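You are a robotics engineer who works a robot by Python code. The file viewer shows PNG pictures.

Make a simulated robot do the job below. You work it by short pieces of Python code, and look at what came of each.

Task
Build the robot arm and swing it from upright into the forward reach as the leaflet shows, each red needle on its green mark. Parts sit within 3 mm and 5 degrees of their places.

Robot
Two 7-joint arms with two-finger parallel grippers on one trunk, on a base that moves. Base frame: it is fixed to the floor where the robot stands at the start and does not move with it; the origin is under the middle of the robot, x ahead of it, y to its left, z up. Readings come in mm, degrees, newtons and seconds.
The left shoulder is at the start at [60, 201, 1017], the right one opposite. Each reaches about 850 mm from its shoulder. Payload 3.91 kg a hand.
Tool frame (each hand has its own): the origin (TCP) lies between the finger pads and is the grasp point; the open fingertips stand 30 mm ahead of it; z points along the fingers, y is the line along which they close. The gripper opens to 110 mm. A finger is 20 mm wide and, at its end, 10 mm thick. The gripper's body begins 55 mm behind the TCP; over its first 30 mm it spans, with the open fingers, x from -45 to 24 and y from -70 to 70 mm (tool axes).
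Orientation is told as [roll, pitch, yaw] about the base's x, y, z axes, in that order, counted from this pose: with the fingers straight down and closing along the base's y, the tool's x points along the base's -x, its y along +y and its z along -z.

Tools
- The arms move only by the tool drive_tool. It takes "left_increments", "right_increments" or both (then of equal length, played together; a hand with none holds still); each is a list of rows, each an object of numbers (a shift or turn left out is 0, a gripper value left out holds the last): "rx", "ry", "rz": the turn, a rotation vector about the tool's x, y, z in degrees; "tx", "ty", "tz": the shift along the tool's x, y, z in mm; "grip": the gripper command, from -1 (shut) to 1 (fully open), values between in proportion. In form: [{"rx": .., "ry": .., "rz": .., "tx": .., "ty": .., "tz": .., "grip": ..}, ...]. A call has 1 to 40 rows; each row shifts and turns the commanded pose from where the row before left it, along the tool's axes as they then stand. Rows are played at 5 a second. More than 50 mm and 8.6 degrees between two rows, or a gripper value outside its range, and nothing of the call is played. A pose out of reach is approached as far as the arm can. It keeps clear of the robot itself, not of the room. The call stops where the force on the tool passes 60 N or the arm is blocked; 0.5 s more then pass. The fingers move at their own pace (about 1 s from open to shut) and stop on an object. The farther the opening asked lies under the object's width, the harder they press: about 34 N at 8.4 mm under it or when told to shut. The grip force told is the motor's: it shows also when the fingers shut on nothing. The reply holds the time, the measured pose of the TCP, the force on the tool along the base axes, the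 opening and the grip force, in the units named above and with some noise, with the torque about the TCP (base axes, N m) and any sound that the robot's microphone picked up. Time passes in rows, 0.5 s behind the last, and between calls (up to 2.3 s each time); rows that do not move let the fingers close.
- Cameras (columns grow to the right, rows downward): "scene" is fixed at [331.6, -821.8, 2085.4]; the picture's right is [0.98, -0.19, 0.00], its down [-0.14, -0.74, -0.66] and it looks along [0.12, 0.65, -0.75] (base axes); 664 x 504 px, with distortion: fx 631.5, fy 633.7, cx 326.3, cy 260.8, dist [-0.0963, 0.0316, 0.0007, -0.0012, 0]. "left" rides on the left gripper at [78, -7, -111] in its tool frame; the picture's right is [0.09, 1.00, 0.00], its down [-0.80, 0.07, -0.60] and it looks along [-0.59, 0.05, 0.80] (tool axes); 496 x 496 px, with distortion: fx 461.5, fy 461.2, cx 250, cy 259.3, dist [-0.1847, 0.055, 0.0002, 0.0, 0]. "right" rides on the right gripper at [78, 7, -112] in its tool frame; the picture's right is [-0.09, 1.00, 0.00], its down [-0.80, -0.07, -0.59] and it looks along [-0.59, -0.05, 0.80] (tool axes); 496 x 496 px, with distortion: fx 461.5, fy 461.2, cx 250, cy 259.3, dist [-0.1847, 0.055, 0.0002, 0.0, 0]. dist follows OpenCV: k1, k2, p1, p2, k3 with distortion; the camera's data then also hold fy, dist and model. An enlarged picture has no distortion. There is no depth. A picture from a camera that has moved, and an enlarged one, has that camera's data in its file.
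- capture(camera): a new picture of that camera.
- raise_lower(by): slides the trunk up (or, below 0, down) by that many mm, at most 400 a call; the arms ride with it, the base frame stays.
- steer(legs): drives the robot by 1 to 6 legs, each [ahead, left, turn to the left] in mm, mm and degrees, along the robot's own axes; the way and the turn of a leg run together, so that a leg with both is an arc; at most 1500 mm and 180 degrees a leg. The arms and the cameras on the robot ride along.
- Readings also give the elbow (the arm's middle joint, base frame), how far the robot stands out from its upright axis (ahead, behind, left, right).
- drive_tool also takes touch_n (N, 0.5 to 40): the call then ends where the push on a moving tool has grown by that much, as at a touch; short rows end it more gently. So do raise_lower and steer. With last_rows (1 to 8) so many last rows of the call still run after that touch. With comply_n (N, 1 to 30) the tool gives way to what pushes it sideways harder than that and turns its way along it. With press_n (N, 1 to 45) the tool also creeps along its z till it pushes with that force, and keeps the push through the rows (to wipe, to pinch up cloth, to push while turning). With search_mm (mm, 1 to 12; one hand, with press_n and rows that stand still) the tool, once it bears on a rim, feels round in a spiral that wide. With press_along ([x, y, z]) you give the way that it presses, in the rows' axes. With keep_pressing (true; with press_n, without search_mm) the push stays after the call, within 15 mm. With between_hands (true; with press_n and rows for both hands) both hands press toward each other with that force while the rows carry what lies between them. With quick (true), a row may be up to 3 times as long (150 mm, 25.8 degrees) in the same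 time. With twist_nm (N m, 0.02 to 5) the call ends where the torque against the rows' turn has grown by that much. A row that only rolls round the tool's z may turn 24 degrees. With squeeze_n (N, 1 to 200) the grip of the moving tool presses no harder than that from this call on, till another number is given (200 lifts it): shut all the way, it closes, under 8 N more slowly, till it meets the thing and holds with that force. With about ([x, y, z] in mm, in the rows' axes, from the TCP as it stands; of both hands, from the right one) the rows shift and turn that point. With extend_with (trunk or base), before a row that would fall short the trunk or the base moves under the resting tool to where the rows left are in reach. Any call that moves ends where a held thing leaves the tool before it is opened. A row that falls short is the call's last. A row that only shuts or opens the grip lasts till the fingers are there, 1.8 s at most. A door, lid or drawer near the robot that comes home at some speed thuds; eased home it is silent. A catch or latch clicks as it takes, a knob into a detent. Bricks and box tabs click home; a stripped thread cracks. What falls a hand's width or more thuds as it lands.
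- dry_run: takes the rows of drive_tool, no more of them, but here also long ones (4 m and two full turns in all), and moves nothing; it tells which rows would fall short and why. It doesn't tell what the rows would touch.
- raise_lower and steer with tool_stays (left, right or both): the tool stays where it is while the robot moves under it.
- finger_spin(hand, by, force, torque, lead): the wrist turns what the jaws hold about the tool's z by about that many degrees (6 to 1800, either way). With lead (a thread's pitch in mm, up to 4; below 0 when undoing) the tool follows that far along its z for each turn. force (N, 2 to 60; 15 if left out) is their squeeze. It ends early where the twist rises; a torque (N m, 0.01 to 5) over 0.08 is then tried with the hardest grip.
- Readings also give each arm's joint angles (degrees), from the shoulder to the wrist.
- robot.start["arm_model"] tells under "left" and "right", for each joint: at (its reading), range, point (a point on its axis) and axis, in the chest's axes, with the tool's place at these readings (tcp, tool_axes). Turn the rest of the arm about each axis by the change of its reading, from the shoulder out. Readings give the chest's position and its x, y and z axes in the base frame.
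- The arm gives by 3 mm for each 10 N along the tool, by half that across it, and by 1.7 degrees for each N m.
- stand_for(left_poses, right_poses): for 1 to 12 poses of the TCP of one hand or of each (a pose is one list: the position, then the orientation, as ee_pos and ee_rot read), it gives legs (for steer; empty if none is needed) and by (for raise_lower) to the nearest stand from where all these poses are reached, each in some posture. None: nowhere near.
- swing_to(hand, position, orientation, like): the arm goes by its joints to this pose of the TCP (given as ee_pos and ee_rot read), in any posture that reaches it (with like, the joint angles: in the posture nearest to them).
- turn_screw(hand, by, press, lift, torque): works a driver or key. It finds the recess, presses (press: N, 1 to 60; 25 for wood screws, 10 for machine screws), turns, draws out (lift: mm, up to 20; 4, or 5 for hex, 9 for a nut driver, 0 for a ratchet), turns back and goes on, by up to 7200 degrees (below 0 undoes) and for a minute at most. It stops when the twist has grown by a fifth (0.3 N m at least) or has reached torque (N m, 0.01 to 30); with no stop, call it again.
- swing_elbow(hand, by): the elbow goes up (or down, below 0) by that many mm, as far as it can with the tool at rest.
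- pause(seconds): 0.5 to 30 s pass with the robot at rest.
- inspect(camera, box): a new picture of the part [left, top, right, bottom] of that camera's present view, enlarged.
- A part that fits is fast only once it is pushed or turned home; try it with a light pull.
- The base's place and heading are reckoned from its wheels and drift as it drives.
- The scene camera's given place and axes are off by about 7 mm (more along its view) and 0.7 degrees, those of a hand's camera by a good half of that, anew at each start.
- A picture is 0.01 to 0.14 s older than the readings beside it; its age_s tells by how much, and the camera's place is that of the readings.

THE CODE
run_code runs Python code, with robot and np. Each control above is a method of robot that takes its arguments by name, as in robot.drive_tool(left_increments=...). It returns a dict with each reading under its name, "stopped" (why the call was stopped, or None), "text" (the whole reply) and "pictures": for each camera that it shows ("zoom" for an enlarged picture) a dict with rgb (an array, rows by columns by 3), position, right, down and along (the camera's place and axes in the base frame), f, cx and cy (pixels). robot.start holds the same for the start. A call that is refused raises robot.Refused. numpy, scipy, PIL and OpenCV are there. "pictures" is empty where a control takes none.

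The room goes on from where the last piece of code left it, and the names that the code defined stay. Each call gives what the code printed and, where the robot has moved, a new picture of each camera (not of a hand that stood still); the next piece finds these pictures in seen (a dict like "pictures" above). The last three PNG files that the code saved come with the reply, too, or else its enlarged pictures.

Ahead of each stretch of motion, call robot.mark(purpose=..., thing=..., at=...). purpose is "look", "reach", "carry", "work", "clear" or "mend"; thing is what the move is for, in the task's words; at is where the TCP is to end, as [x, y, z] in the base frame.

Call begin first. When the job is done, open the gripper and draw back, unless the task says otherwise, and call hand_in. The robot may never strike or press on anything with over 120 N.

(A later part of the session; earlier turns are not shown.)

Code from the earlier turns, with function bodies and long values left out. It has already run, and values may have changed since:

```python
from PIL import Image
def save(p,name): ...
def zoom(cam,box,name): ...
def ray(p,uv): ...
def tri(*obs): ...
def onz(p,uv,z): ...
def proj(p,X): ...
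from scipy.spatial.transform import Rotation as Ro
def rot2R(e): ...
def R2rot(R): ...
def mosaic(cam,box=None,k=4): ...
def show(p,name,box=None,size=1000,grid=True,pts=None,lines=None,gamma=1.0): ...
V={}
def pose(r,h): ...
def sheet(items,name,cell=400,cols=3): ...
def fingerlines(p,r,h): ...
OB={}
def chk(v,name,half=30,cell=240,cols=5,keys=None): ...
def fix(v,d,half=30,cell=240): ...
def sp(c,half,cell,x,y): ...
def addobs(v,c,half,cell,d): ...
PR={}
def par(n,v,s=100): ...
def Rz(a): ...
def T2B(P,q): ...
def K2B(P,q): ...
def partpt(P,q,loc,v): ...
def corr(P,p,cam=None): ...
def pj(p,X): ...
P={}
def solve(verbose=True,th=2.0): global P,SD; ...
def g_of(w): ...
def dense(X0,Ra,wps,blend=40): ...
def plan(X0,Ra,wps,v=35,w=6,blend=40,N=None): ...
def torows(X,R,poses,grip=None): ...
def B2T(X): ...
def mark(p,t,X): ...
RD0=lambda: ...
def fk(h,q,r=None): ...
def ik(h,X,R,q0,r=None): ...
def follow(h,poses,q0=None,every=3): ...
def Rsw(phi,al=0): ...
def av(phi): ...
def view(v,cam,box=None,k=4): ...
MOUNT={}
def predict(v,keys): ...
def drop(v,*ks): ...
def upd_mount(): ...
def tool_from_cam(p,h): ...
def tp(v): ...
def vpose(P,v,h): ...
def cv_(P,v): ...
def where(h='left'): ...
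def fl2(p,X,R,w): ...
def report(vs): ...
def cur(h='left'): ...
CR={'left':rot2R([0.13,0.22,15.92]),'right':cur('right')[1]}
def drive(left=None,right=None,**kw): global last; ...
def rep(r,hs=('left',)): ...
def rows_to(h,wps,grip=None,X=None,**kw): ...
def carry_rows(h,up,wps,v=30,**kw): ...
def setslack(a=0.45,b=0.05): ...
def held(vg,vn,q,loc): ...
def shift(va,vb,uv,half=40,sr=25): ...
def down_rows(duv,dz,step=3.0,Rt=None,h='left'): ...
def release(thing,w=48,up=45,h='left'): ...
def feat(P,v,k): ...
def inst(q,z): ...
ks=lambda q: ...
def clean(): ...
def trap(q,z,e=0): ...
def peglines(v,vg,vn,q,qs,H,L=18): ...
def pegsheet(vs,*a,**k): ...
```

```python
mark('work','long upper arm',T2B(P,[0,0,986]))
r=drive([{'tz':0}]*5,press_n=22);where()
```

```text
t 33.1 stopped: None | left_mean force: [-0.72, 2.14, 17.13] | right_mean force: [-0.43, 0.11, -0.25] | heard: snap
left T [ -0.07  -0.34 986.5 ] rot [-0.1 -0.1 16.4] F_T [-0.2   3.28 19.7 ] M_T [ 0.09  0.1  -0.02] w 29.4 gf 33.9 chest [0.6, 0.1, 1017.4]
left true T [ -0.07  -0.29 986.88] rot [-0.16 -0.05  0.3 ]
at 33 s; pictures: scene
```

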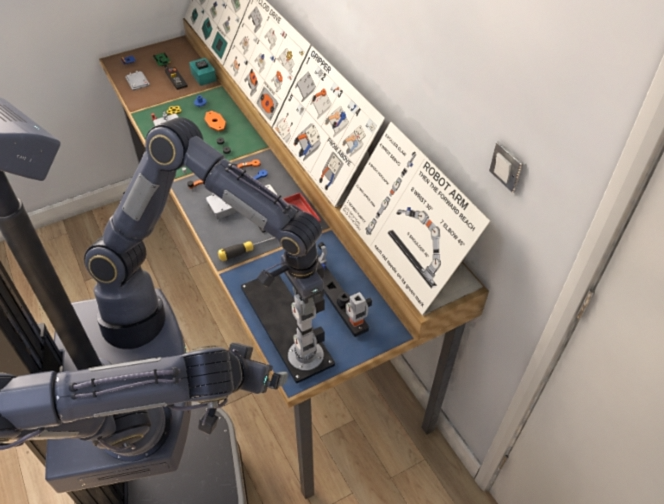

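```python
r=drive([{'tz':-2.5}]*4+[{'tz':0}]*2);where()
```

```text
t 34.4 stopped: None | left_mean force: [-0.86, 0.64, -1.97] | right_mean force: [-0.07, -0.2, -0.01]
left T [  0.15  -0.3  986.5 ] rot [-0.1 -0.1 16.4] F_T [-0.25  0.59 -3.2 ] M_T [-0.1  -0.05  0.01] w 29.4 gf 34.1 chest [1.4, -2.0, 1016.4]
left true T [ -0.19  -0.8  986.56] rot [-0.16 -0.    0.3 ]
at 34 s; pictures: scene
```

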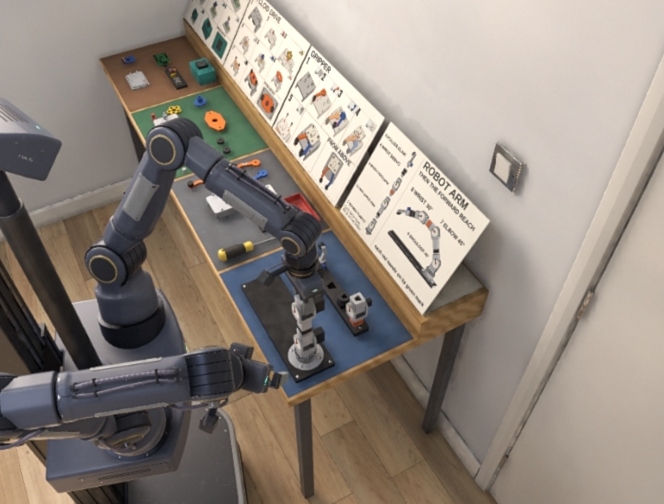

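```python
r=drive([{'tz':-1.6}]+[{'tz':0}]*2);where()
def boxlines(p,X,R,lo,hi):
    c=lambda i,j,k:X+R@np.array([(lo[0],hi[0])[i],(lo[1],hi[1])[j],(lo[2],hi[2])[k]])
    L=[[c(0,0,k),c(1,0,k),c(1,1,k),c(0,1,k),c(0,0,k)] for k in(0,1)]+[[c(i,j,0),c(i,j,1)] for i in(0,1) for j in(0,1)]
    return [pj(p,np.array(l)) for l in L]
view('R6','right',[200,100,400,340],k=4);view('S6','scene',[240,240,350,340],k=6)
X,R=cur();Xc=X+R@MOUNT['left'][0];Rc=R@MOUNT['left'][1]
for v,n in(('R6','a.png'),('S6','b.png')):
    p=cv_(P,v);show(V[v],n,lines=boxlines(p,Xc,Rc,(-16,-16,-26),(16,16,0))+boxlines(p,T2B(P,[0,0,952]),Rz(P['th']),(22,-10,-20),(48,10,20)),size=900)
```

```text
t 35.1 stopped: None | left_mean force: [-0.78, 0.79, -7.28] | right_mean force: [0.02, -0.16, -0.04]
left T [  0.06  -0.27 986.5 ] rot [-0.1 -0.1 16.4] F_T [ 0.46  1.22 -7.5 ] M_T [-0.08 -0.08  0.  ] w 29.4 gf 34.0 chest [1.7, -1.9, 1016.5]
left true T [ -0.39  -0.96 986.47] rot [-0.16 -0.02  0.3 ]
at 35 s; pictures: scene, a.png, b.png
```

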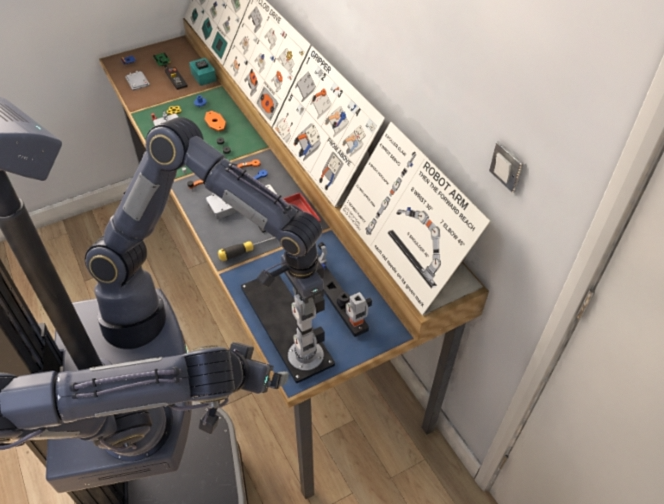

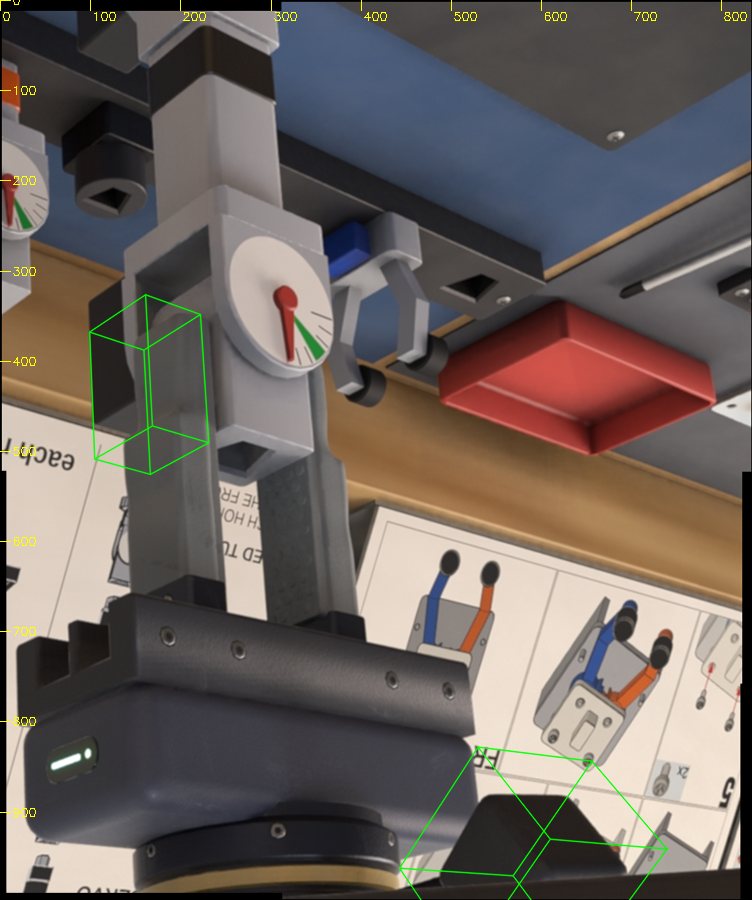

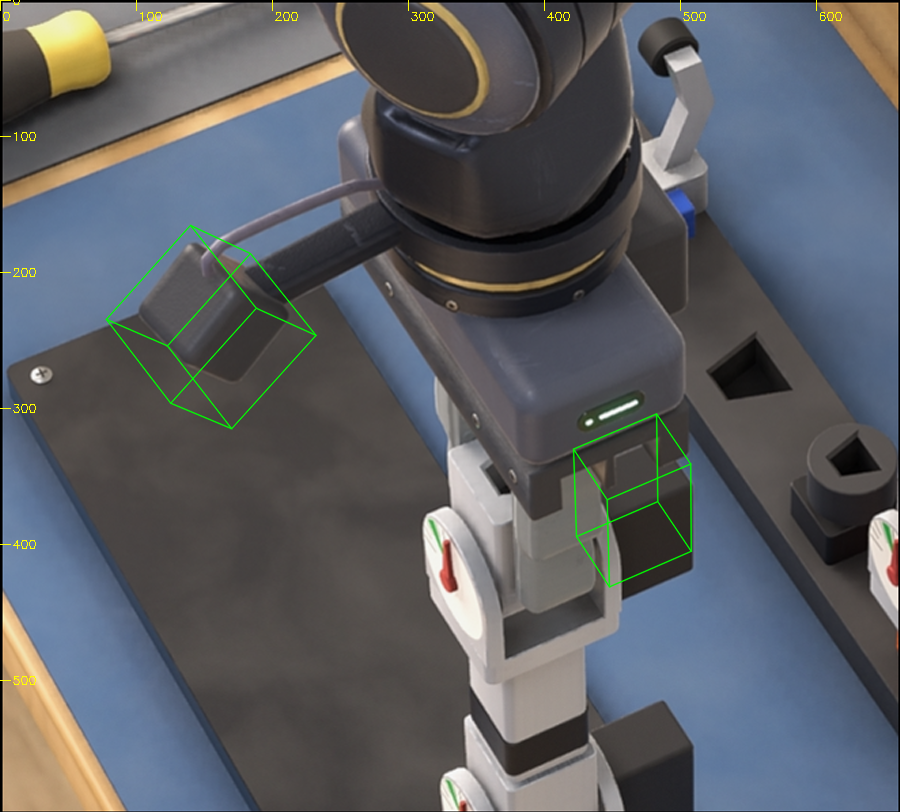

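```python
release('long upper arm');X,_=where()
XF=partpt(P,'F',[0,0,-1.5],None)
mark('reach','short forearm',XF)
r=drive(rows_to('left',[(np.r_[XF[:2],X[2]+5],RD0()),(XF,RD0())],v=28,blend=85));where()
inst('U',988.3)
view('L8','left',[130,60,480,320]);view('S7','scene',[255,275,365,359],k=6);view('R7','right',[200,0,300,260],k=5)
predict('L8',ks('F')+ks('W')[:4]);predict('S7',ks('IU'));predict('R7',ks('IU')+['f1','f2','f4','IThub'])
chk('L8','a.png',half=40);chk('S7','b.png',half=20);chk('R7','c.png')
```

```text
t 38.0 stopped: None
left T [   0.55   -0.73 1034.5 ] rot [-0.1  0.  16.4] F_T [-0.01  0.32  0.  ] M_T [ 0.   -0.02 -0.02] w 48.4 gf 0.2 chest [1.3, -2.1, 1016.6]
left true T [  -0.07   -1.29 1034.17] rot [-0.06  0.09  0.28]
t 41.1 stopped: None
left T [159.66  26.17 856.1 ] rot [ 0.2  0.1 15.9] F_T [0.4 0.3 0. ] M_T [-0.01 -0.01 -0.02] w 48.4 gf 0.1 chest [2.2, -0.1, 1016.3]
left true T [160.08  25.88 856.14] rot [ 0.13  0.11 -0.23]
L8 [('Fs1', (391.4, 738.7)), ('Fs2', (546.9, 750.5)), ('Fs3', (593.0, 948.3)), ('Fs4', (310.2, 928.2)), ('Fhub', (493.5, 336.6)), ('Ws1', (1093.5, 446.1)), ('Ws2', (1189.2, 454.6)), ('Ws3', (1188.9, 592.7)), ('Ws4', (1009.2, 577.5))]
S7 [('IUs1', (275.6, 154.8)), ('IUs2', (261.5, 132.9)), ('IUs3', (297.6, 104.1)), ('IUs4', (326.0, 147.2)), ('IUhub', (236.3, 217.7))]
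R7 [('IUs1', (361.6, 1167.3)), ('IUs2', (407.7, 1181.2)), ('IUs3', (366.8, 1219.5)), ('IUs4', (275.8, 1193.7)), ('IUhub', (425.0, 969.6)), ('f1', (270.1, 98.6)), ('f2', (120.2, 259.4)), ('f4', (454.1, 220.8)), ('IThub', (378.7, 420.5))]
at 41 s; pictures: scene, left, a.png, b.png, c.png
```

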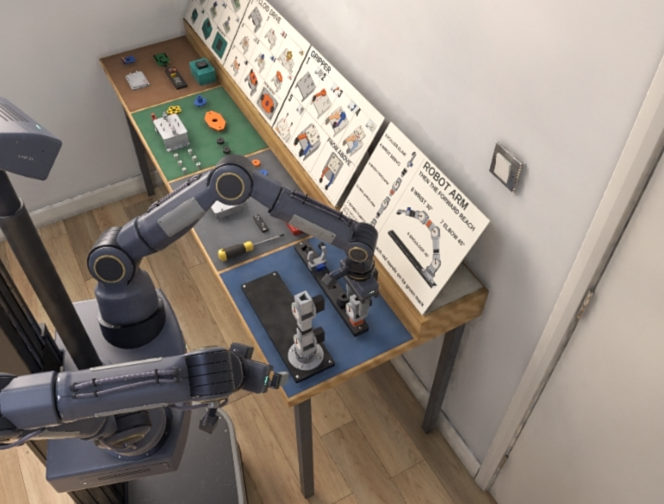

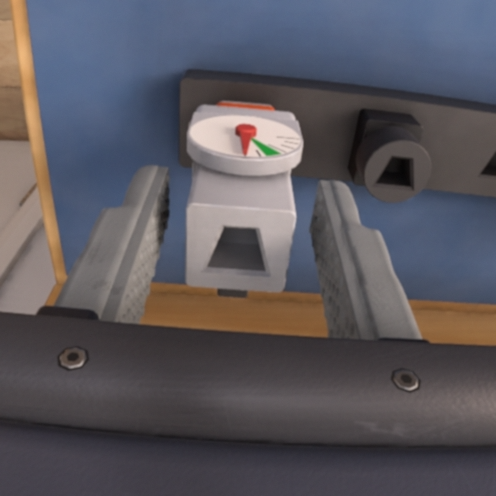

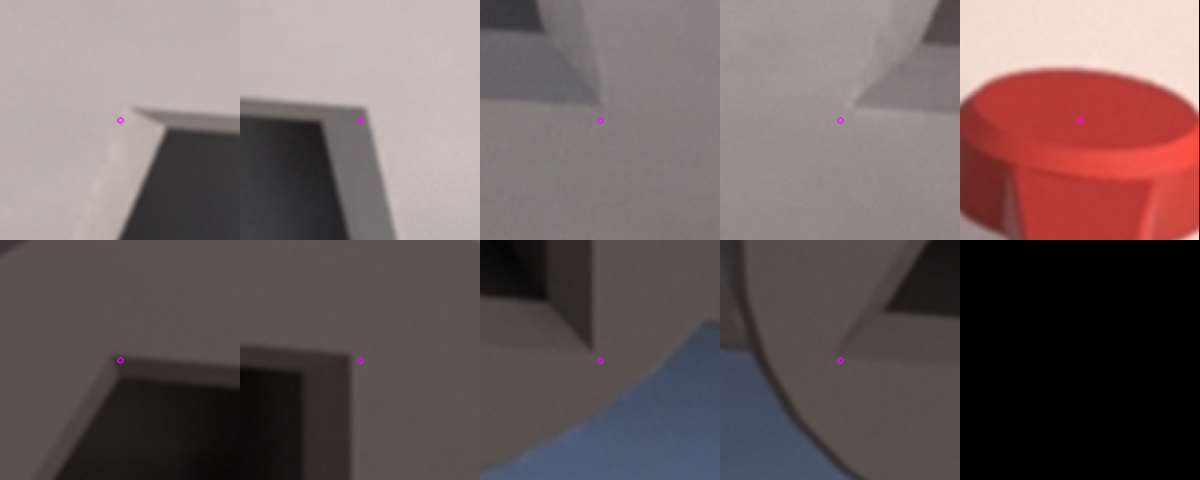

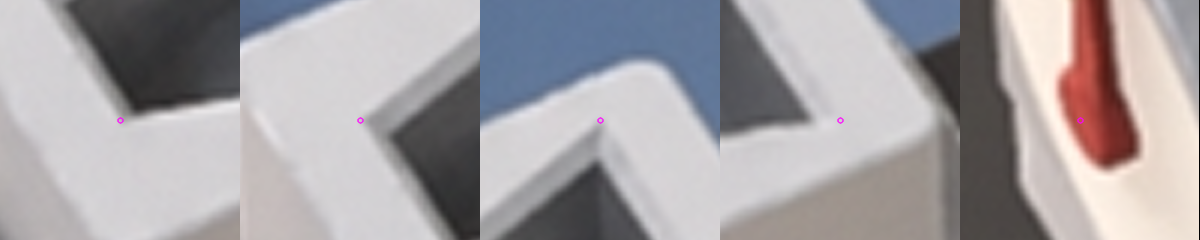

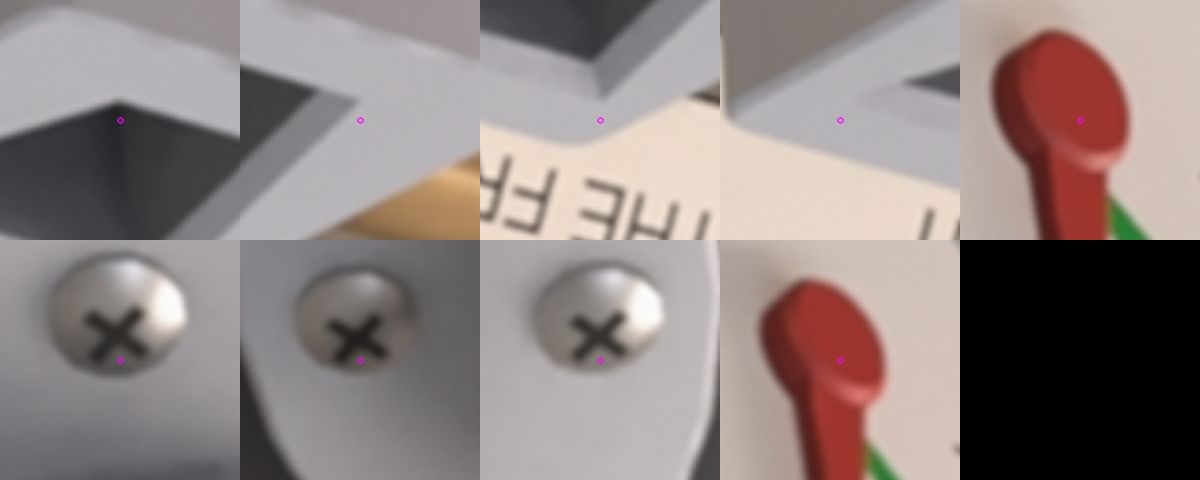

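```python
fix('L8',dict(Fs1=(126,105),Fs2=(366,108),Fs3=(606,106),Fs4=(849,107),Fhub=(1083,109),Ws1=(110,354),Ws2=(352,354),Ws3=(594,354),Ws4=(829,355)),40)
fix('S7',dict(IUs1=(123,121),IUs2=(362,120),IUs3=(603,122),IUs4=(840,119),IUhub=(1088,117)),20)
fix('R7',dict(IUs1=(120,98),IUs2=(361,100),IUs3=(602,101),IUhub=(1074,93),f1=(116,335),f2=(356,339),f4=(598,335),IThub=(837,335)));drop('R7','IUs4')
clean();setslack(0.7);solve(False);report(['L8']);print({k:round(float(P[k]),2) for k in P if k[0] in 'IF'})
X,R=vpose(P,'L8','left');XF=partpt(P,'F',[0,0,-2.2],None)
r=drive(torows(X,CR['left'],[(XF,RD0())],38)+[{'grip':-1}]);where()
view('L9','left',[130,60,350,320]);predict('L9',ks('F'));chk('L9','a.png',half=40)
```

```text
cost 130.2604264173453 dof 398
R0 g++ [-2.57 -0.25]
S0 Ws4 [2.15 0.6 ]
S0 R:tip [ 2.94 -1.53]
S1 L:tip [-2.2  -1.03]
L8 T [160.22  25.64 856.5 ] [ 0.16  0.12 -0.21] reading [-0.73  0.32 -0.4 ] cam [-0.11  0.02 -0.3 ] fk [-0.91 -0.85  1.01]
{'Fz': 858.1, 'Fa': 8.48, 'Fn': 5.34, 'Fw': 10.44, 'Fv': 25.07, 'Fu': 0.03, 'Fyaw': 0.1, 'ITu': -0.01, 'ITv': 0.02, 'ITz': 862.07, 'ITyaw': 0.23, 'IUu': 0.2, 'IUv': 0.26, 'IUz': 987.86, 'IUyaw': 0.34}
t 42.0 stopped: None
left T [159.4   25.07 854.5 ] rot [ 0.  -0.4 15.9] F_T [ 0.6  -0.07  0.2 ] M_T [ 0.03 -0.02  0.  ] w 29.6 gf 33.6 chest [2.2, -0.1, 1016.3]
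left true T [159.8   25.69 855.32] rot [ 0.   -0.3  -0.15]
L9 [('Fs1', (387.9, 710.9)), ('Fs2', (543.8, 723.0)), ('Fs3', (589.6, 919.5)), ('Fs4', (307.2, 899.0)), ('Fhub', (491.8, 305.4))]
at 42 s; pictures: scene, left, a.png
```

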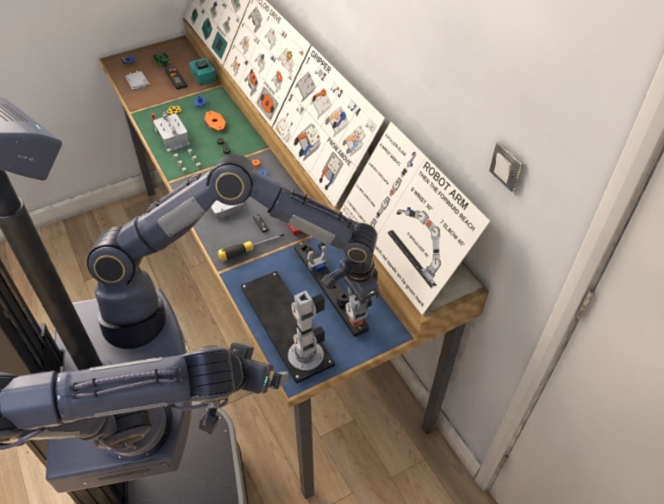

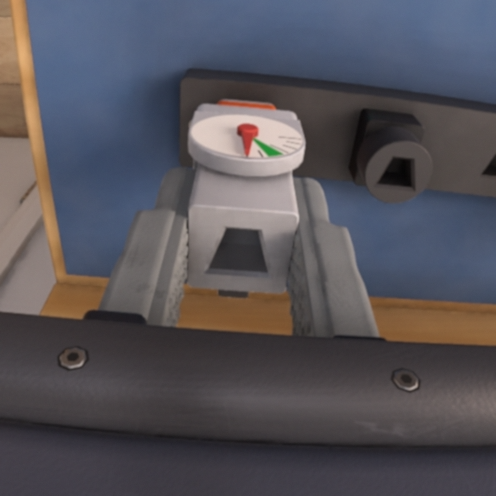

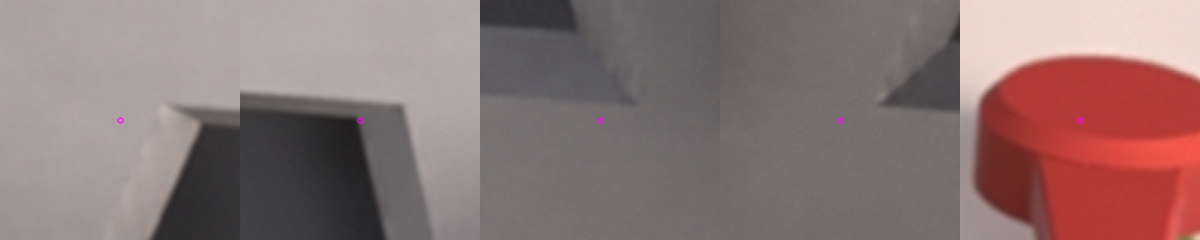

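```python
fix('L9',dict(Fs1=(160,102),Fs2=(404,105),Fs3=(640,105),Fs4=(876,105),Fhub=(1110,98)),40)
mark('carry','short forearm',T2B(P,[0,0,1083]))
Rg=Ro.from_matrix([cur()[1],RD0()]).mean().as_matrix()
rows=carry_rows('left',272,[(T2B(P,[0,0,1127]),Rg),(T2B(P,[0.7,0.5,1104]),Rg)],blend=80)
print(robot.dry_run(left_increments=rows)['text'],len(rows))
r=drive(rows);where()
view('L10','left',[130,0,364,340]);view('S8','scene',[255,260,365,344],k=6);view('R8','right',[200,180,300,340],k=5)
predict('L10',['p2','f1','f4','f2','f3','IThub','IUhub','IUs1','IUs2']);chk('L10','a.png')
predict('R8',['IUs1','IUs2','IUhub']);chk('R8','b.png')
```

```text
every row is in reach 19
t 46.3 stopped: None
left T [   2.08    0.04 1103.9 ] rot [ 0.  -0.4 16. ] F_T [ 1.22 -1.18 -0.3 ] M_T [ 0.01 -0.   -0.01] w 29.6 gf 34.0 chest [1.8, -0.1, 1015.8]
left true T [   1.65   -0.05 1103.77] rot [-0.01 -0.31 -0.12]
L10 [('p2', (327.8, 356.3)), ('f1', (423.0, 19.7)), ('f4', (668.0, 45.4)), ('f2', (410.6, 283.1)), ('f3', (637.7, 305.4)), ('IThub', (544.2, 93.0)), ('IUhub', (544.4, 244.0)), ('IUs1', (484.8, 440.4)), ('IUs2', (581.3, 448.9))]
R8 [('IUs1', (333.3, 184.6)), ('IUs2', (379.6, 198.5)), ('IUhub', (396.4, -13.5))]
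at 46 s; pictures: scene, left, a.png, b.png
```

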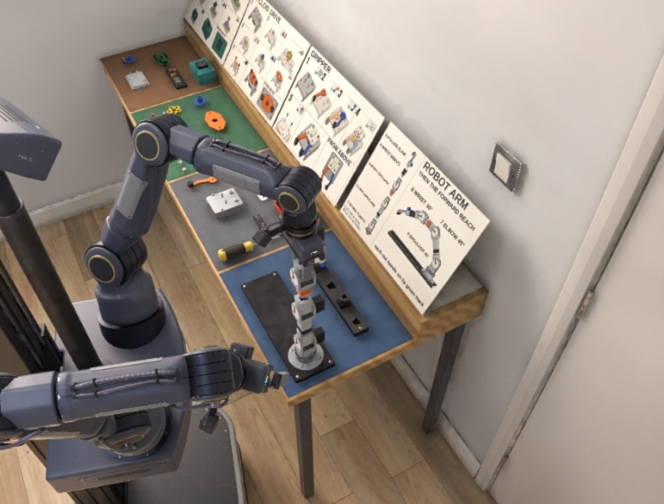

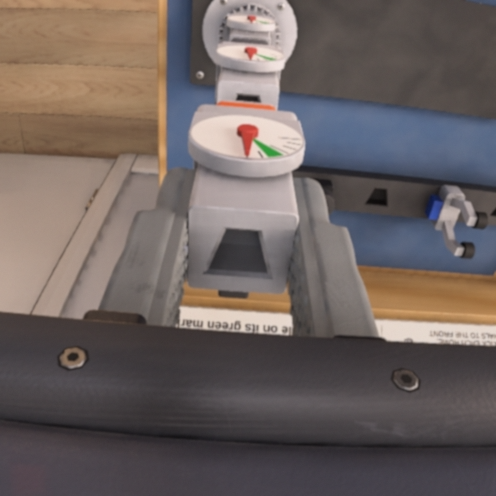

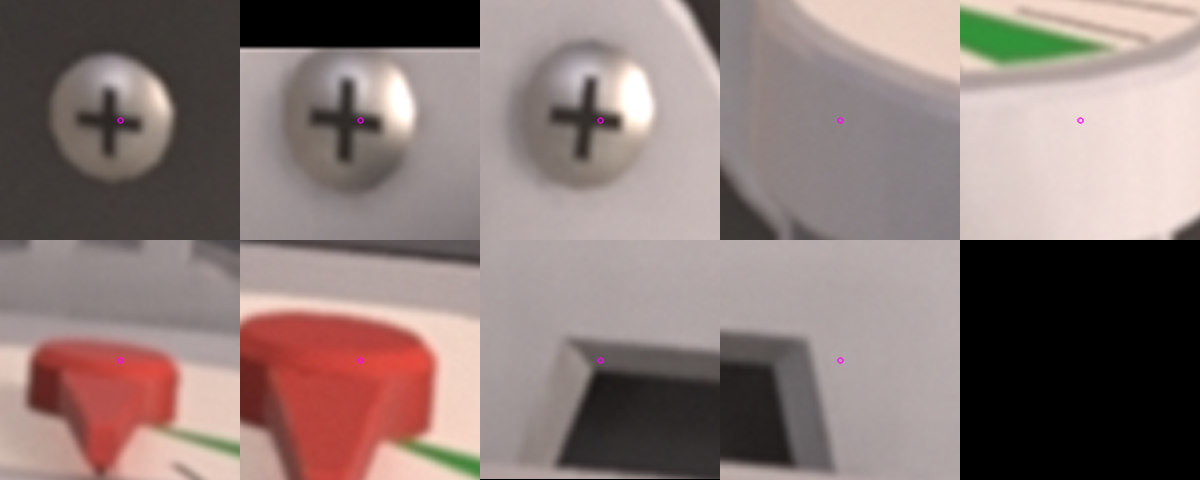

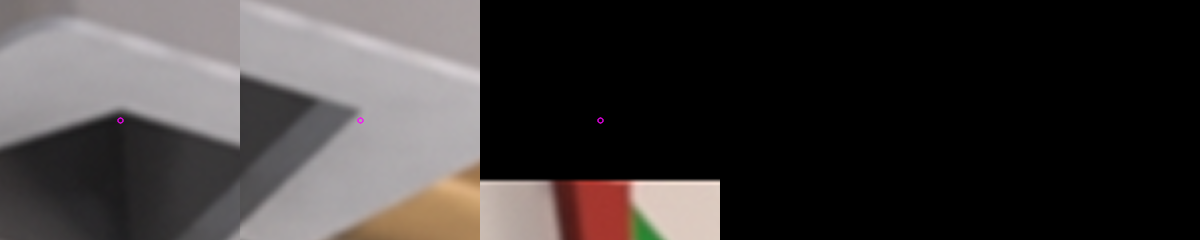

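```python
fix('L10',dict(p2=(109,122),f1=(346,121),f4=(586,119),IThub=(104,353),IUhub=(332,335),IUs1=(564,336),IUs2=(809,339)));drop('L10','f2','f3')
fix('R8',dict(IUs1=(120,106),IUs2=(362,109)));drop('R8','IUhub')
clean();setslack(0.7);solve(False);report(['L9','L10'])
print({k:round(float(P[k]),2) for k in P if k[0]=='I'})
for z in (0,-98,-110): print(z,B2T(held('L9','L10','F',[0,0,z])))
print('part rot',Rz(P['th']).T@Ro.from_matrix(vpose(P,'L10','left')[1]@vpose(P,'L9','left')[1].T).as_rotvec(degrees=True))
for loc in ([-9,6,0],[-23,0,-36],[-13,11,-85],[-13,-11,-85]):
    print(loc,shift('L9','L10',pj(cv_(P,'L9'),partpt(P,'F',loc,None))[0],30,12))
pegsheet(['R8','S8'],'L9','L10','F','U',98,L=12)
```

```text
cost 143.03990415503932 dof 426
R0 g++ [-2.51 -0.26]
L0 g+- [-2.13 -0.45]
L0 g-+ [ 0.38 -2.03]
S0 Ws4 [2.05 0.71]
S0 R:tip [ 3.21 -1.76]
L9 T [160.34  25.09 855.53] [ 0.02 -0.33 -0.18] reading [-0.9  -0.39 -1.03] cam [-0.8   0.57  0.26] fk [-1.35 -0.25  1.53]
L10 T [   1.41   -0.41 1103.83] [-0.02 -0.28 -0.14] reading [0.51 0.53 0.07] cam [-0.24 -0.84  0.39] fk [-0.88  0.29  0.76]
{'ITu': 0.01, 'ITv': -0.02, 'ITz': 861.95, 'ITyaw': 0.23, 'IUu': -0.14, 'IUv': -0.13, 'IUz': 987.99, 'IUyaw': 0.23}
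0 [   1.1    -0.45 1106.24]
-98 [   1.02   -0.53 1008.24]
-110 [  1.01  -0.54 996.24]
part rot [-0.04  0.05  0.04]
[-9, 6, 0] (array([-0.6,  2.6]), 0.96)
[-23, 0, -36] (array([-0.4,  2.4]), 0.97)
[-13, 11, -85] (array([7.8, 3.4]), 0.75)
[-13, -11, -85] (array([-8.4,  1.4]), 0.87)
at 46 s; pictures: a.png
```

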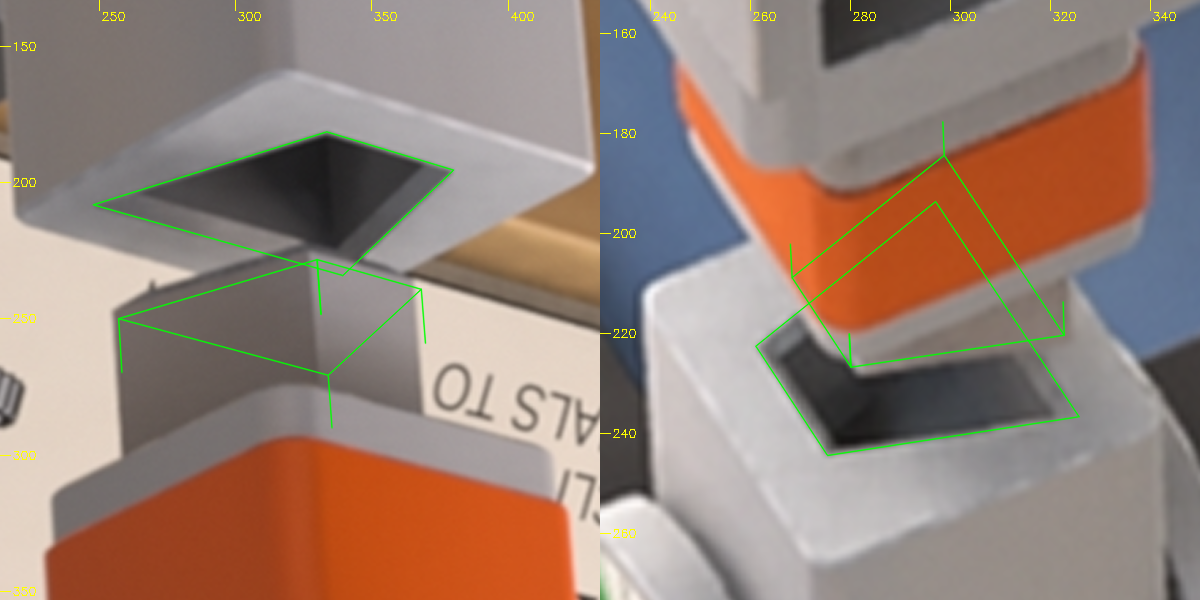

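```python
r=drive(down_rows((-1.35,0.5),19.8),touch_n=5);X,_=where()
if X[2]<1086.5:
    mark('work','short forearm',T2B(P,[0,0,1083.5]))
    r=drive([{'tz':0}]*5,press_n=22);where()
```

```text
t 48.2 stopped: None
left T [  -0.11    0.05 1083.6 ] rot [ 0.  -0.4 16. ] F_T [-0.32 -0.01  0.3 ] M_T [ 0.06 -0.01 -0.02] w 29.6 gf 34.4 chest [1.7, -0.1, 1015.8]
left true T [  -0.27    0.15 1084.81] rot [-0.04 -0.31 -0.16]
t 49.3 stopped: None | left_mean force: [0.62, 0.49, 15.4] | right_mean force: [0.06, 0.06, -0.33] | heard: snap
left T [   0.75    0.12 1083.3 ] rot [-0.4 -0.3 15.9] F_T [ 1.13  0.3  21.1 ] M_T [0.06 0.   0.  ] w 29.6 gf 34.1 chest [0.6, -0.4, 1016.2]
left true T [  -0.1     0.36 1083.76] rot [-0.41 -0.4  -0.13]
at 49 s; pictures: scene, left
```

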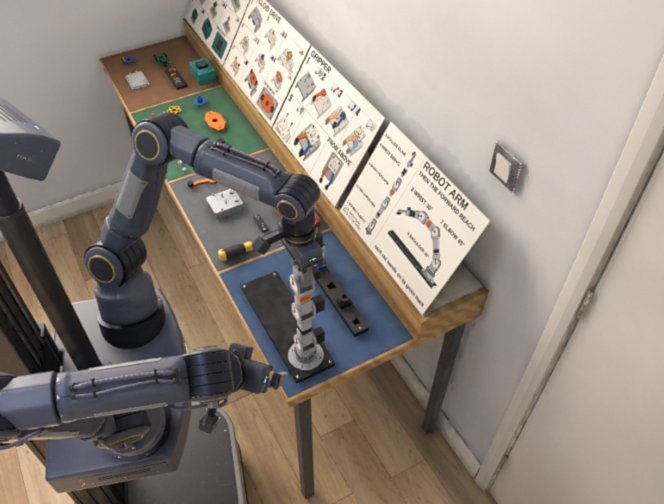

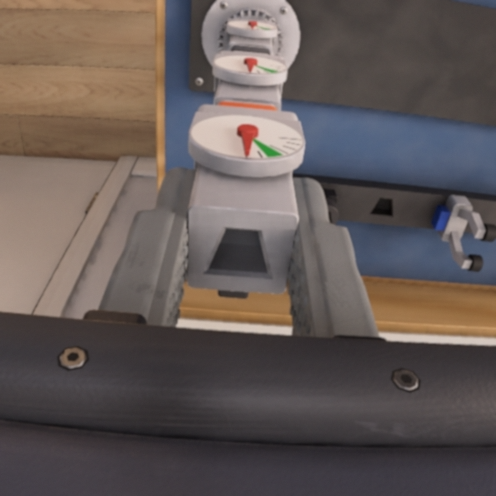

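```python
r=drive([{'tz':-2.85}]*4+[{'tz':0}]*2);where()
c=T2B(P,[160,235,795])
sheet([(V[v],pj(cv_(P,v),c)[0],h) for v,h in(('L1',320),('L5',400),('R2',170),('S1',110))],'a.png',cell=700,cols=2)
CC={v:(pj(cv_(P,v),c)[0],h) for v,h in(('L1',320),('L5',400),('R2',170),('S1',110))}
Wc=partpt(P,'W',[0,0,0],None)
def circ(p,X,r): return pj(p,np.array([X+[r*np.cos(a),r*np.sin(a),0] for a in np.linspace(0,2*np.pi,40)]))
sheet([(V[v],pj(cv_(P,v),Wc-[0,0,15])[0],h,dict(gamma=0.6,lines=boxlines(cv_(P,v),Wc,Rz(P['th']),(-13,-13,-33),(13,13,-15))+[circ(cv_(P,v),Wc,13)])) for v,h in(('L8',220),('R7',110),('S1',70))],'b.png',cell=500)
```

```text
t 50.6 stopped: None | left_mean force: [1.13, -1.13, -3.87] | right_mean force: [0.37, 0.33, -0.25]
left T [   1.02    0.35 1083.4 ] rot [-0.2 -0.3 15.9] F_T [ 1.96 -2.23 -4.8 ] M_T [-0.17 -0.21  0.03] w 29.6 gf 33.3 chest [1.2, 0.2, 1015.6]
left true T [  -0.06    0.83 1083.52] rot [-0.14 -0.35 -0.16]
at 51 s; pictures: scene, a.png, b.png
```

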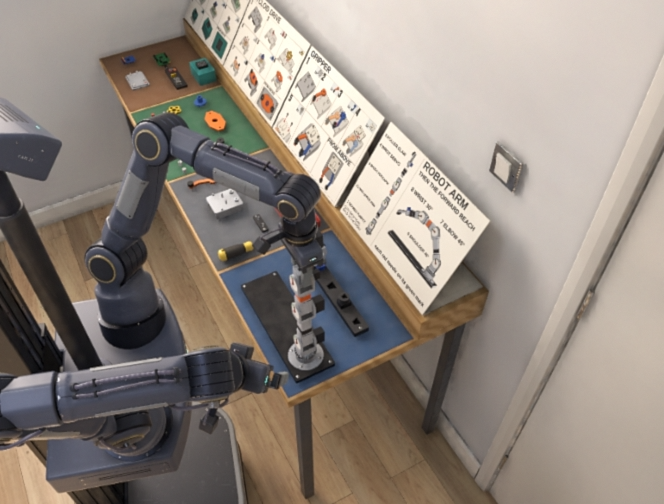

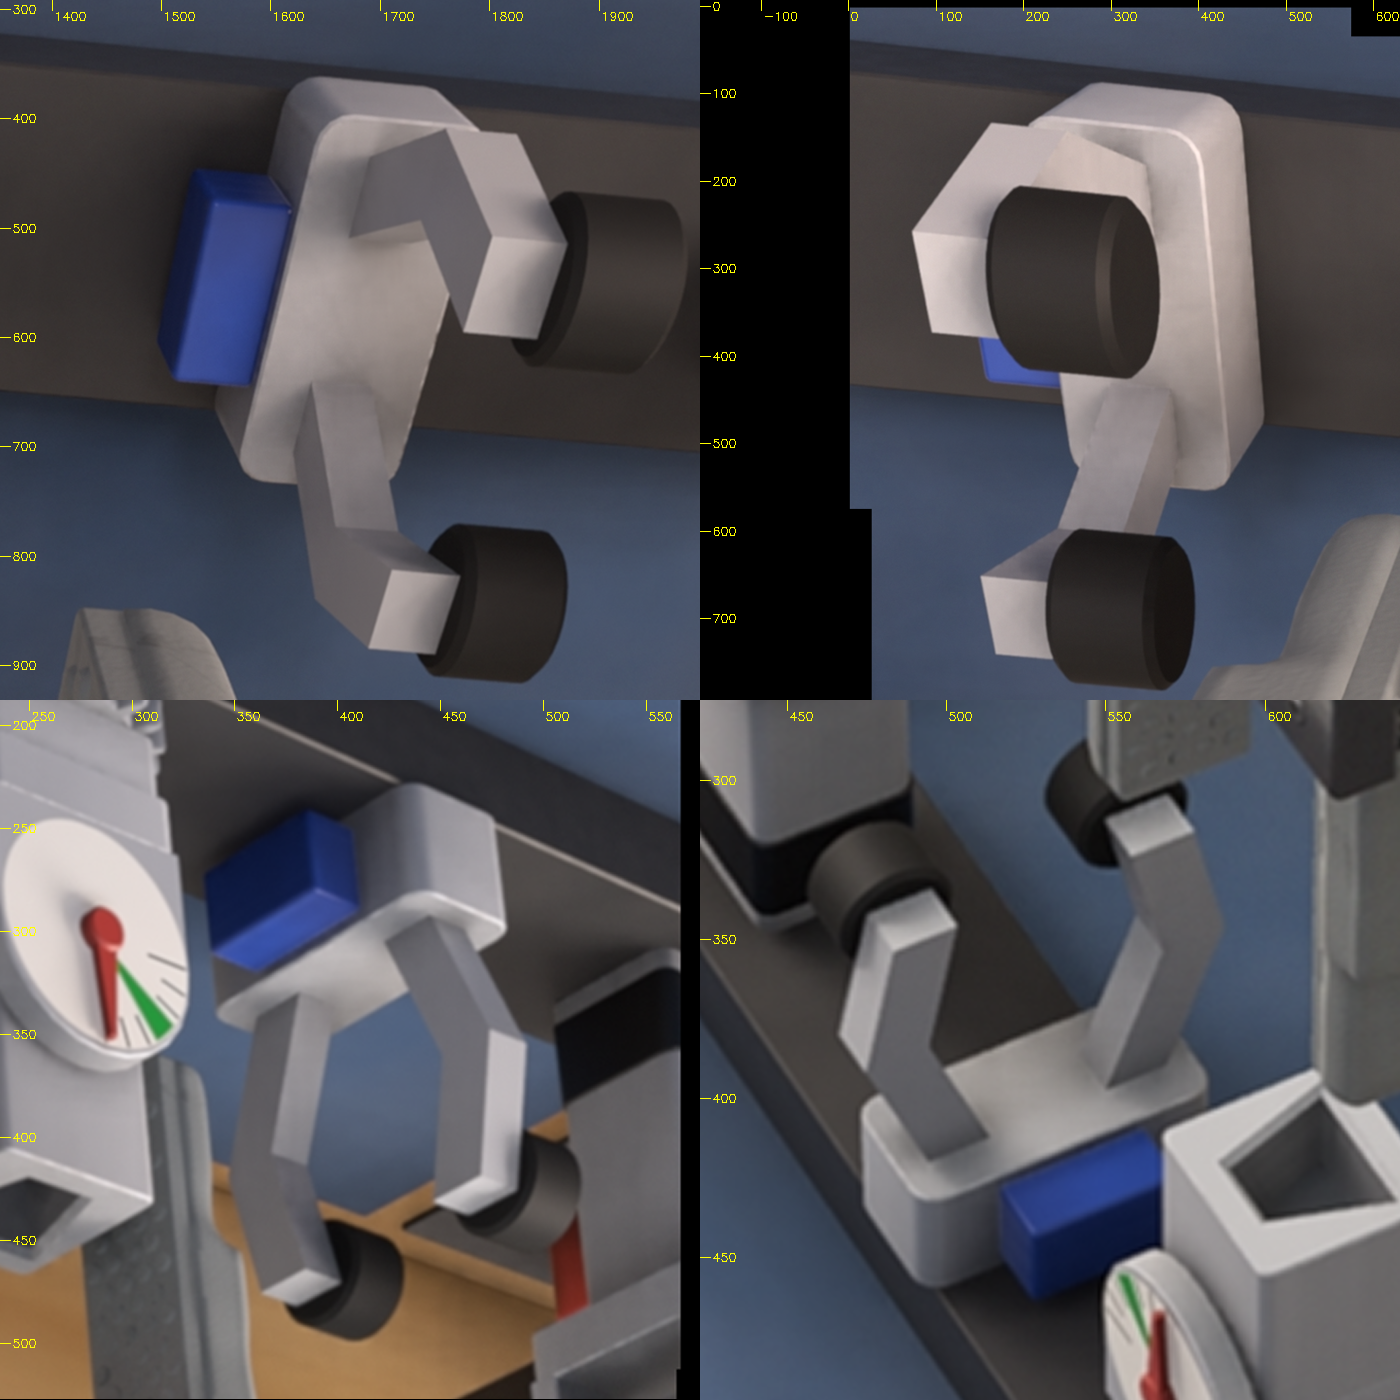

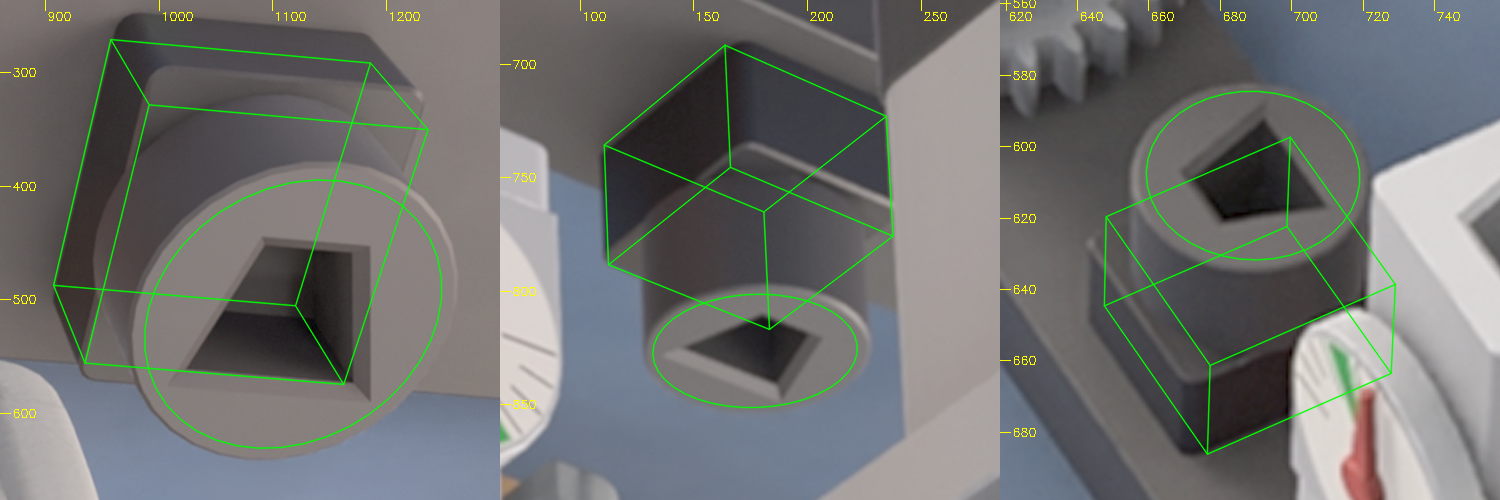

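```python
def tc(**o):
    X,e=tri(*[(cv_(P,v),sp(CC[v][0],CC[v][1],700,*uv)) for v,uv in o.items()]);return B2T(X)-[160,0,760],e
print('front tip -v outer',tc(L1=(492,236),L5=(912,231),R2=(468,1214),S1=(892,956)))
print('front tip -v inner',tc(L1=(463,331),L5=(932,332),R2=(435,1201)))
print('front tip +v outer',tc(L1=(567,242),S1=(867,918)))
print('back tip -v inner',tc(L1=(391,569),L5=(981,576),S1=(1131,857)))
print('back tip -v outer',tc(L1=(368,648),L5=(996,654),R2=(262,1291),S1=(1193,829)))
print('front knee -v outer',tc(L1=(446,128),L5=(991,123)))
print('blue top back -v',tc(L1=(173,381),L5=(984,382),R2=(212,953)))
print('blue top front -v',tc(L1=(213,198),R2=(316,885),S1=(1030,1217)))
print('blue bottom front -v',tc(L1=(194,169),R2=(308,809),S1=(1035,1301)))
print('base top front +v',tc(L5=(1200,133),R2=(512,925),S1=(855,1103)))
print('base top front -v',tc(L1=(325,113),R2=(422,890),S1=(922,1205)))
for uv in [(1134,285),(1175,610)]:
    o,d=ray(cv_(P,'L5'),sp(*CC['L5'],700,*uv))
    print('roller face',[B2T(o+d*(z-o[2])/d[2])-[160,0,760] for z in(828,832,836)])
release('short forearm');X,_=where()
XW=partpt(P,'W',[0,0,4],None)
mark('reach','wrist servo',XW)
rows=rows_to('left',[(np.r_[XW[:2],X[2]+5],RD0()),(XW,RD0())],v=30,blend=100)
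r=drive(rows);where()
inst('F',1086)
view('L11','left',[130,60,350,320]);view('S9','scene',[255,250,365,334],k=6);view('R9','right',[200,160,300,340],k=5)
predict('L11',ks('W')[:4]);predict('S9',ks('IF'));predict('R9',ks('IF')+['IUhub'])
chk('L11','a.png',half=40);chk('S9','b.png',half=20);chk('R9','c.png')
```

```text
front tip -v outer (array([-23.7 , 235.23,  70.51]), array([1.02, 2.18, 3.9 , 2.07]))
front tip -v inner (array([-13.49, 236.  ,  67.26]), array([0.23, 0.15, 0.1 ]))
front tip +v outer (array([-24.01, 244.  ,  67.29]), array([0.09, 0.09]))
back tip -v inner (array([ 14.22, 236.16,  67.45]), array([0.29, 0.22, 0.22]))
back tip -v outer (array([ 24.49, 236.2 ,  67.33]), array([0.19, 0.12, 0.5 , 0.66]))
front knee -v outer (array([-28.64, 236.06,  44.17]), array([0.17, 0.17]))
blue top back -v (array([ 12.27, 218.26,  17.13]), array([0.09, 0.17, 0.08]))
blue top front -v (array([-11.49, 218.99,  17.62]), array([0.93, 1.44, 2.23]))
blue bottom front -v (array([-11.52, 218.33,   2.84]), array([0.1 , 0.26, 0.18]))
base top front +v (array([-23.05, 251.22,  18.65]), array([0.21, 0.77, 0.78]))
base top front -v (array([-23.84, 229.06,  19.9 ]), array([0.02, 0.32, 0.31]))
roller face [array([-20.56, 257.61,  68.  ]), array([-21.94, 258.97,  72.  ]), array([-23.32, 260.34,  76.  ])]
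roller face [array([ 16.25, 257.84,  68.  ]), array([ 13.96, 259.2 ,  72.  ]), array([ 11.68, 260.56,  76.  ])]
t 53.5 stopped: None
left T [  -0.22   -0.33 1128.6 ] rot [-0.2 -0.2 15.9] F_T [0.47 0.18 0.4 ] M_T [-0.01 -0.02  0.02] w 48.4 gf 0.1 chest [0.9, 0.3, 1015.8]
left true T [  -0.54    0.12 1129.39] rot [-0.23 -0.19 -0.21]
t 57.8 stopped: None
left T [159.99  92.66 798.2 ] rot [-0.1  0.  16.4] F_T [ 0.11  0.38 -0.3 ] M_T [ 0.   -0.03  0.01] w 48.4 gf 0.1 chest [1.3, 0.6, 1016.1]
left true T [158.78  93.3  797.75] rot [-0.09  0.07  0.33]
L11 [('Ws1', (374.6, 686.4)), ('Ws2', (508.6, 698.3)), ('Ws3', (549.7, 867.0)), ('Ws4', (302.6, 846.2))]
S9 [('IFs1', (267.4, 130.7)), ('IFs2', (253.5, 110.2)), ('IFs3', (290.0, 83.0)), ('IFs4', (317.3, 122.8)), ('IFhub', (225.2, 201.8))]
R9 [('IFs1', (373.0, 812.3)), ('IFs2', (418.7, 817.7)), ('IFs3', (374.2, 837.5)), ('IFs4', (285.6, 827.8)), ('IFhub', (442.0, 590.7)), ('IUhub', (400.0, 83.6))]
at 58 s; pictures: scene, left, a.png, b.png, c.png
```

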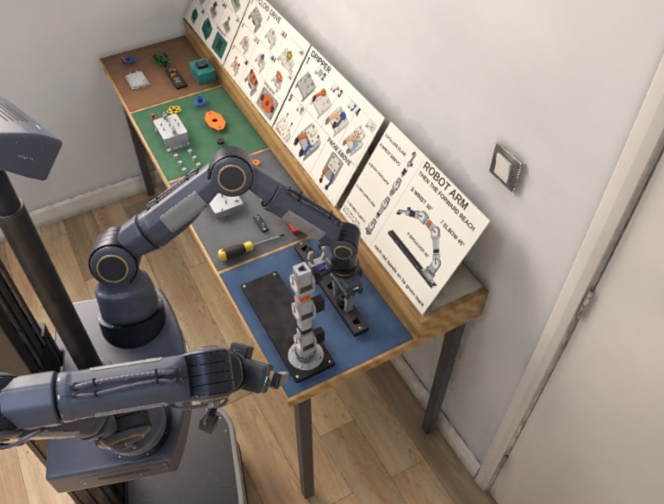

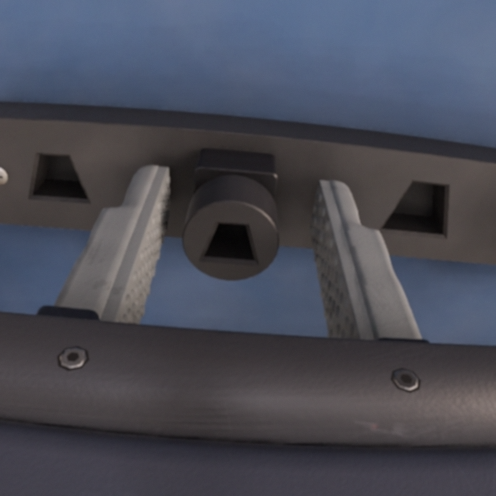

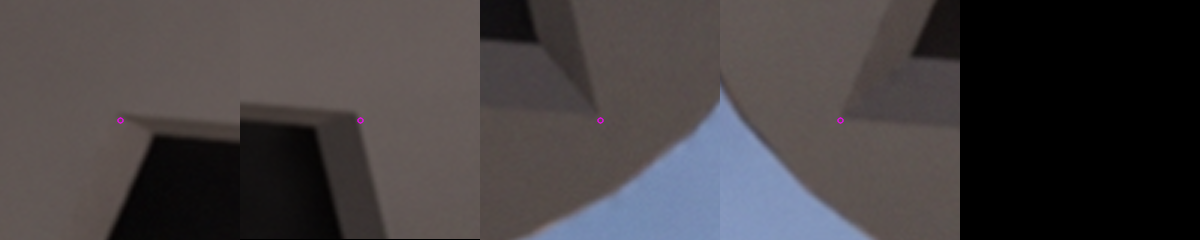

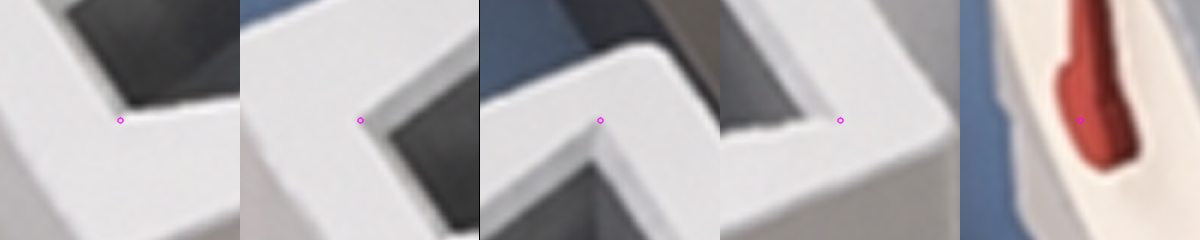

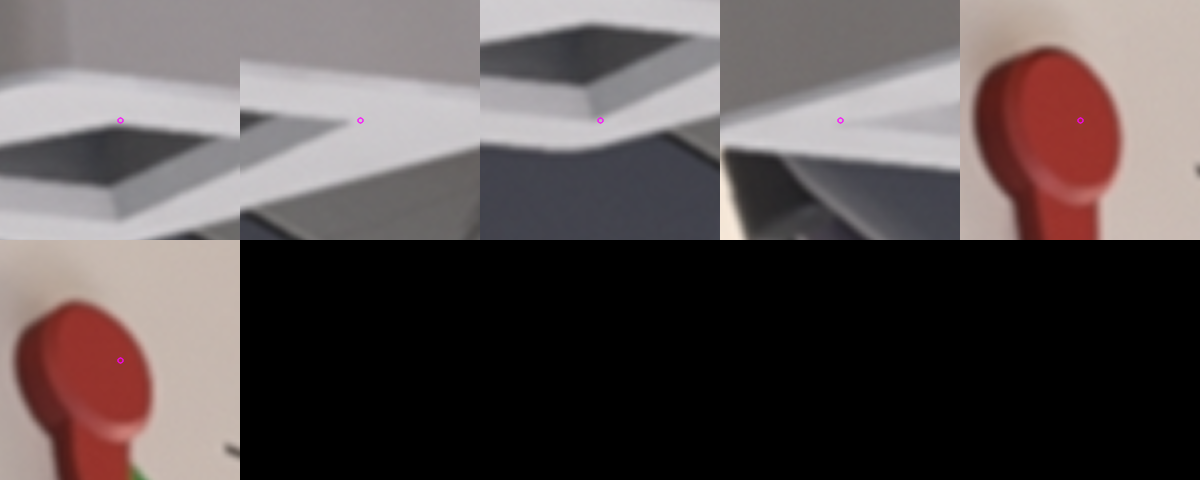

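```python
fix('L11',dict(Ws1=(115,110),Ws2=(359,112),Ws3=(603,116),Ws4=(841,119)),40)
fix('S9',dict(IFs1=(118,116),IFs2=(358,116),IFs3=(598,120),IFs4=(838,116),IFhub=(1086,118)),20)
fix('R9',dict(IFs1=(113,121),IFs2=(356,122),IFs3=(594,120),IFhub=(1066,118),IUhub=(102,364)));drop('R9','IFs4')
clean();setslack(0.7);solve(False);report(['L11']);print({k:round(float(P[k]),2) for k in P if k[0] in 'IW'})
X,R=vpose(P,'L11','left');XW=partpt(P,'W',[0,0,4],None)
r=drive(torows(X,CR['left'],[(XW,RD0())],38)+[{'grip':-1}]);where()
view('L12','left',[130,60,350,320]);predict('L12',ks('W')[:4]);chk('L12','a.png',half=40)
```

```text
cost 152.33210283991795 dof 454
R0 g++ [-2.53 -0.32]
L0 g+- [-2.26 -0.44]
L0 g-+ [ 0.49 -2.03]
S0 Ws4 [2.06 0.63]
S0 R:tip [ 3.34 -1.77]
L11 T [158.65  92.84 797.31] [-0.1   0.05  0.31] reading [1.3  0.14 0.89] cam [-0.54 -0.24  0.5 ] fk [-1.87  0.38  1.35]
{'Wz': 792.93, 'Wa': 7.46, 'Wn': 4.85, 'Ww': 9.51, 'Wv': 90.08, 'Wu': 0.14, 'Wyaw': -0.01, 'ITu': -0.03, 'ITv': -0.04, 'ITz': 861.94, 'ITyaw': 0.18, 'IUu': -0.19, 'IUv': -0.15, 'IUz': 987.95, 'IUyaw': 0.23, 'IFu': -0.01, 'IFv': 0.39, 'IFz': 1085.85, 'IFyaw': 0.32}
t 59.0 stopped: None
left T [160.78  88.32 797.7 ] rot [ 0.1  0.2 16.3] F_T [ 0.93 -0.37  0.4 ] M_T [ 0.05 -0.02 -0.01] w 28.0 gf 34.0 chest [1.3, 0.6, 1016.1]
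left true T [160.04  89.03 797.29] rot [0.06 0.2  0.27]
L12 [('Ws1', (441.7, 686.6)), ('Ws2', (576.3, 698.2)), ('Ws3', (613.4, 868.0)), ('Ws4', (365.7, 848.0))]
at 59 s; pictures: scene, left, a.png
```

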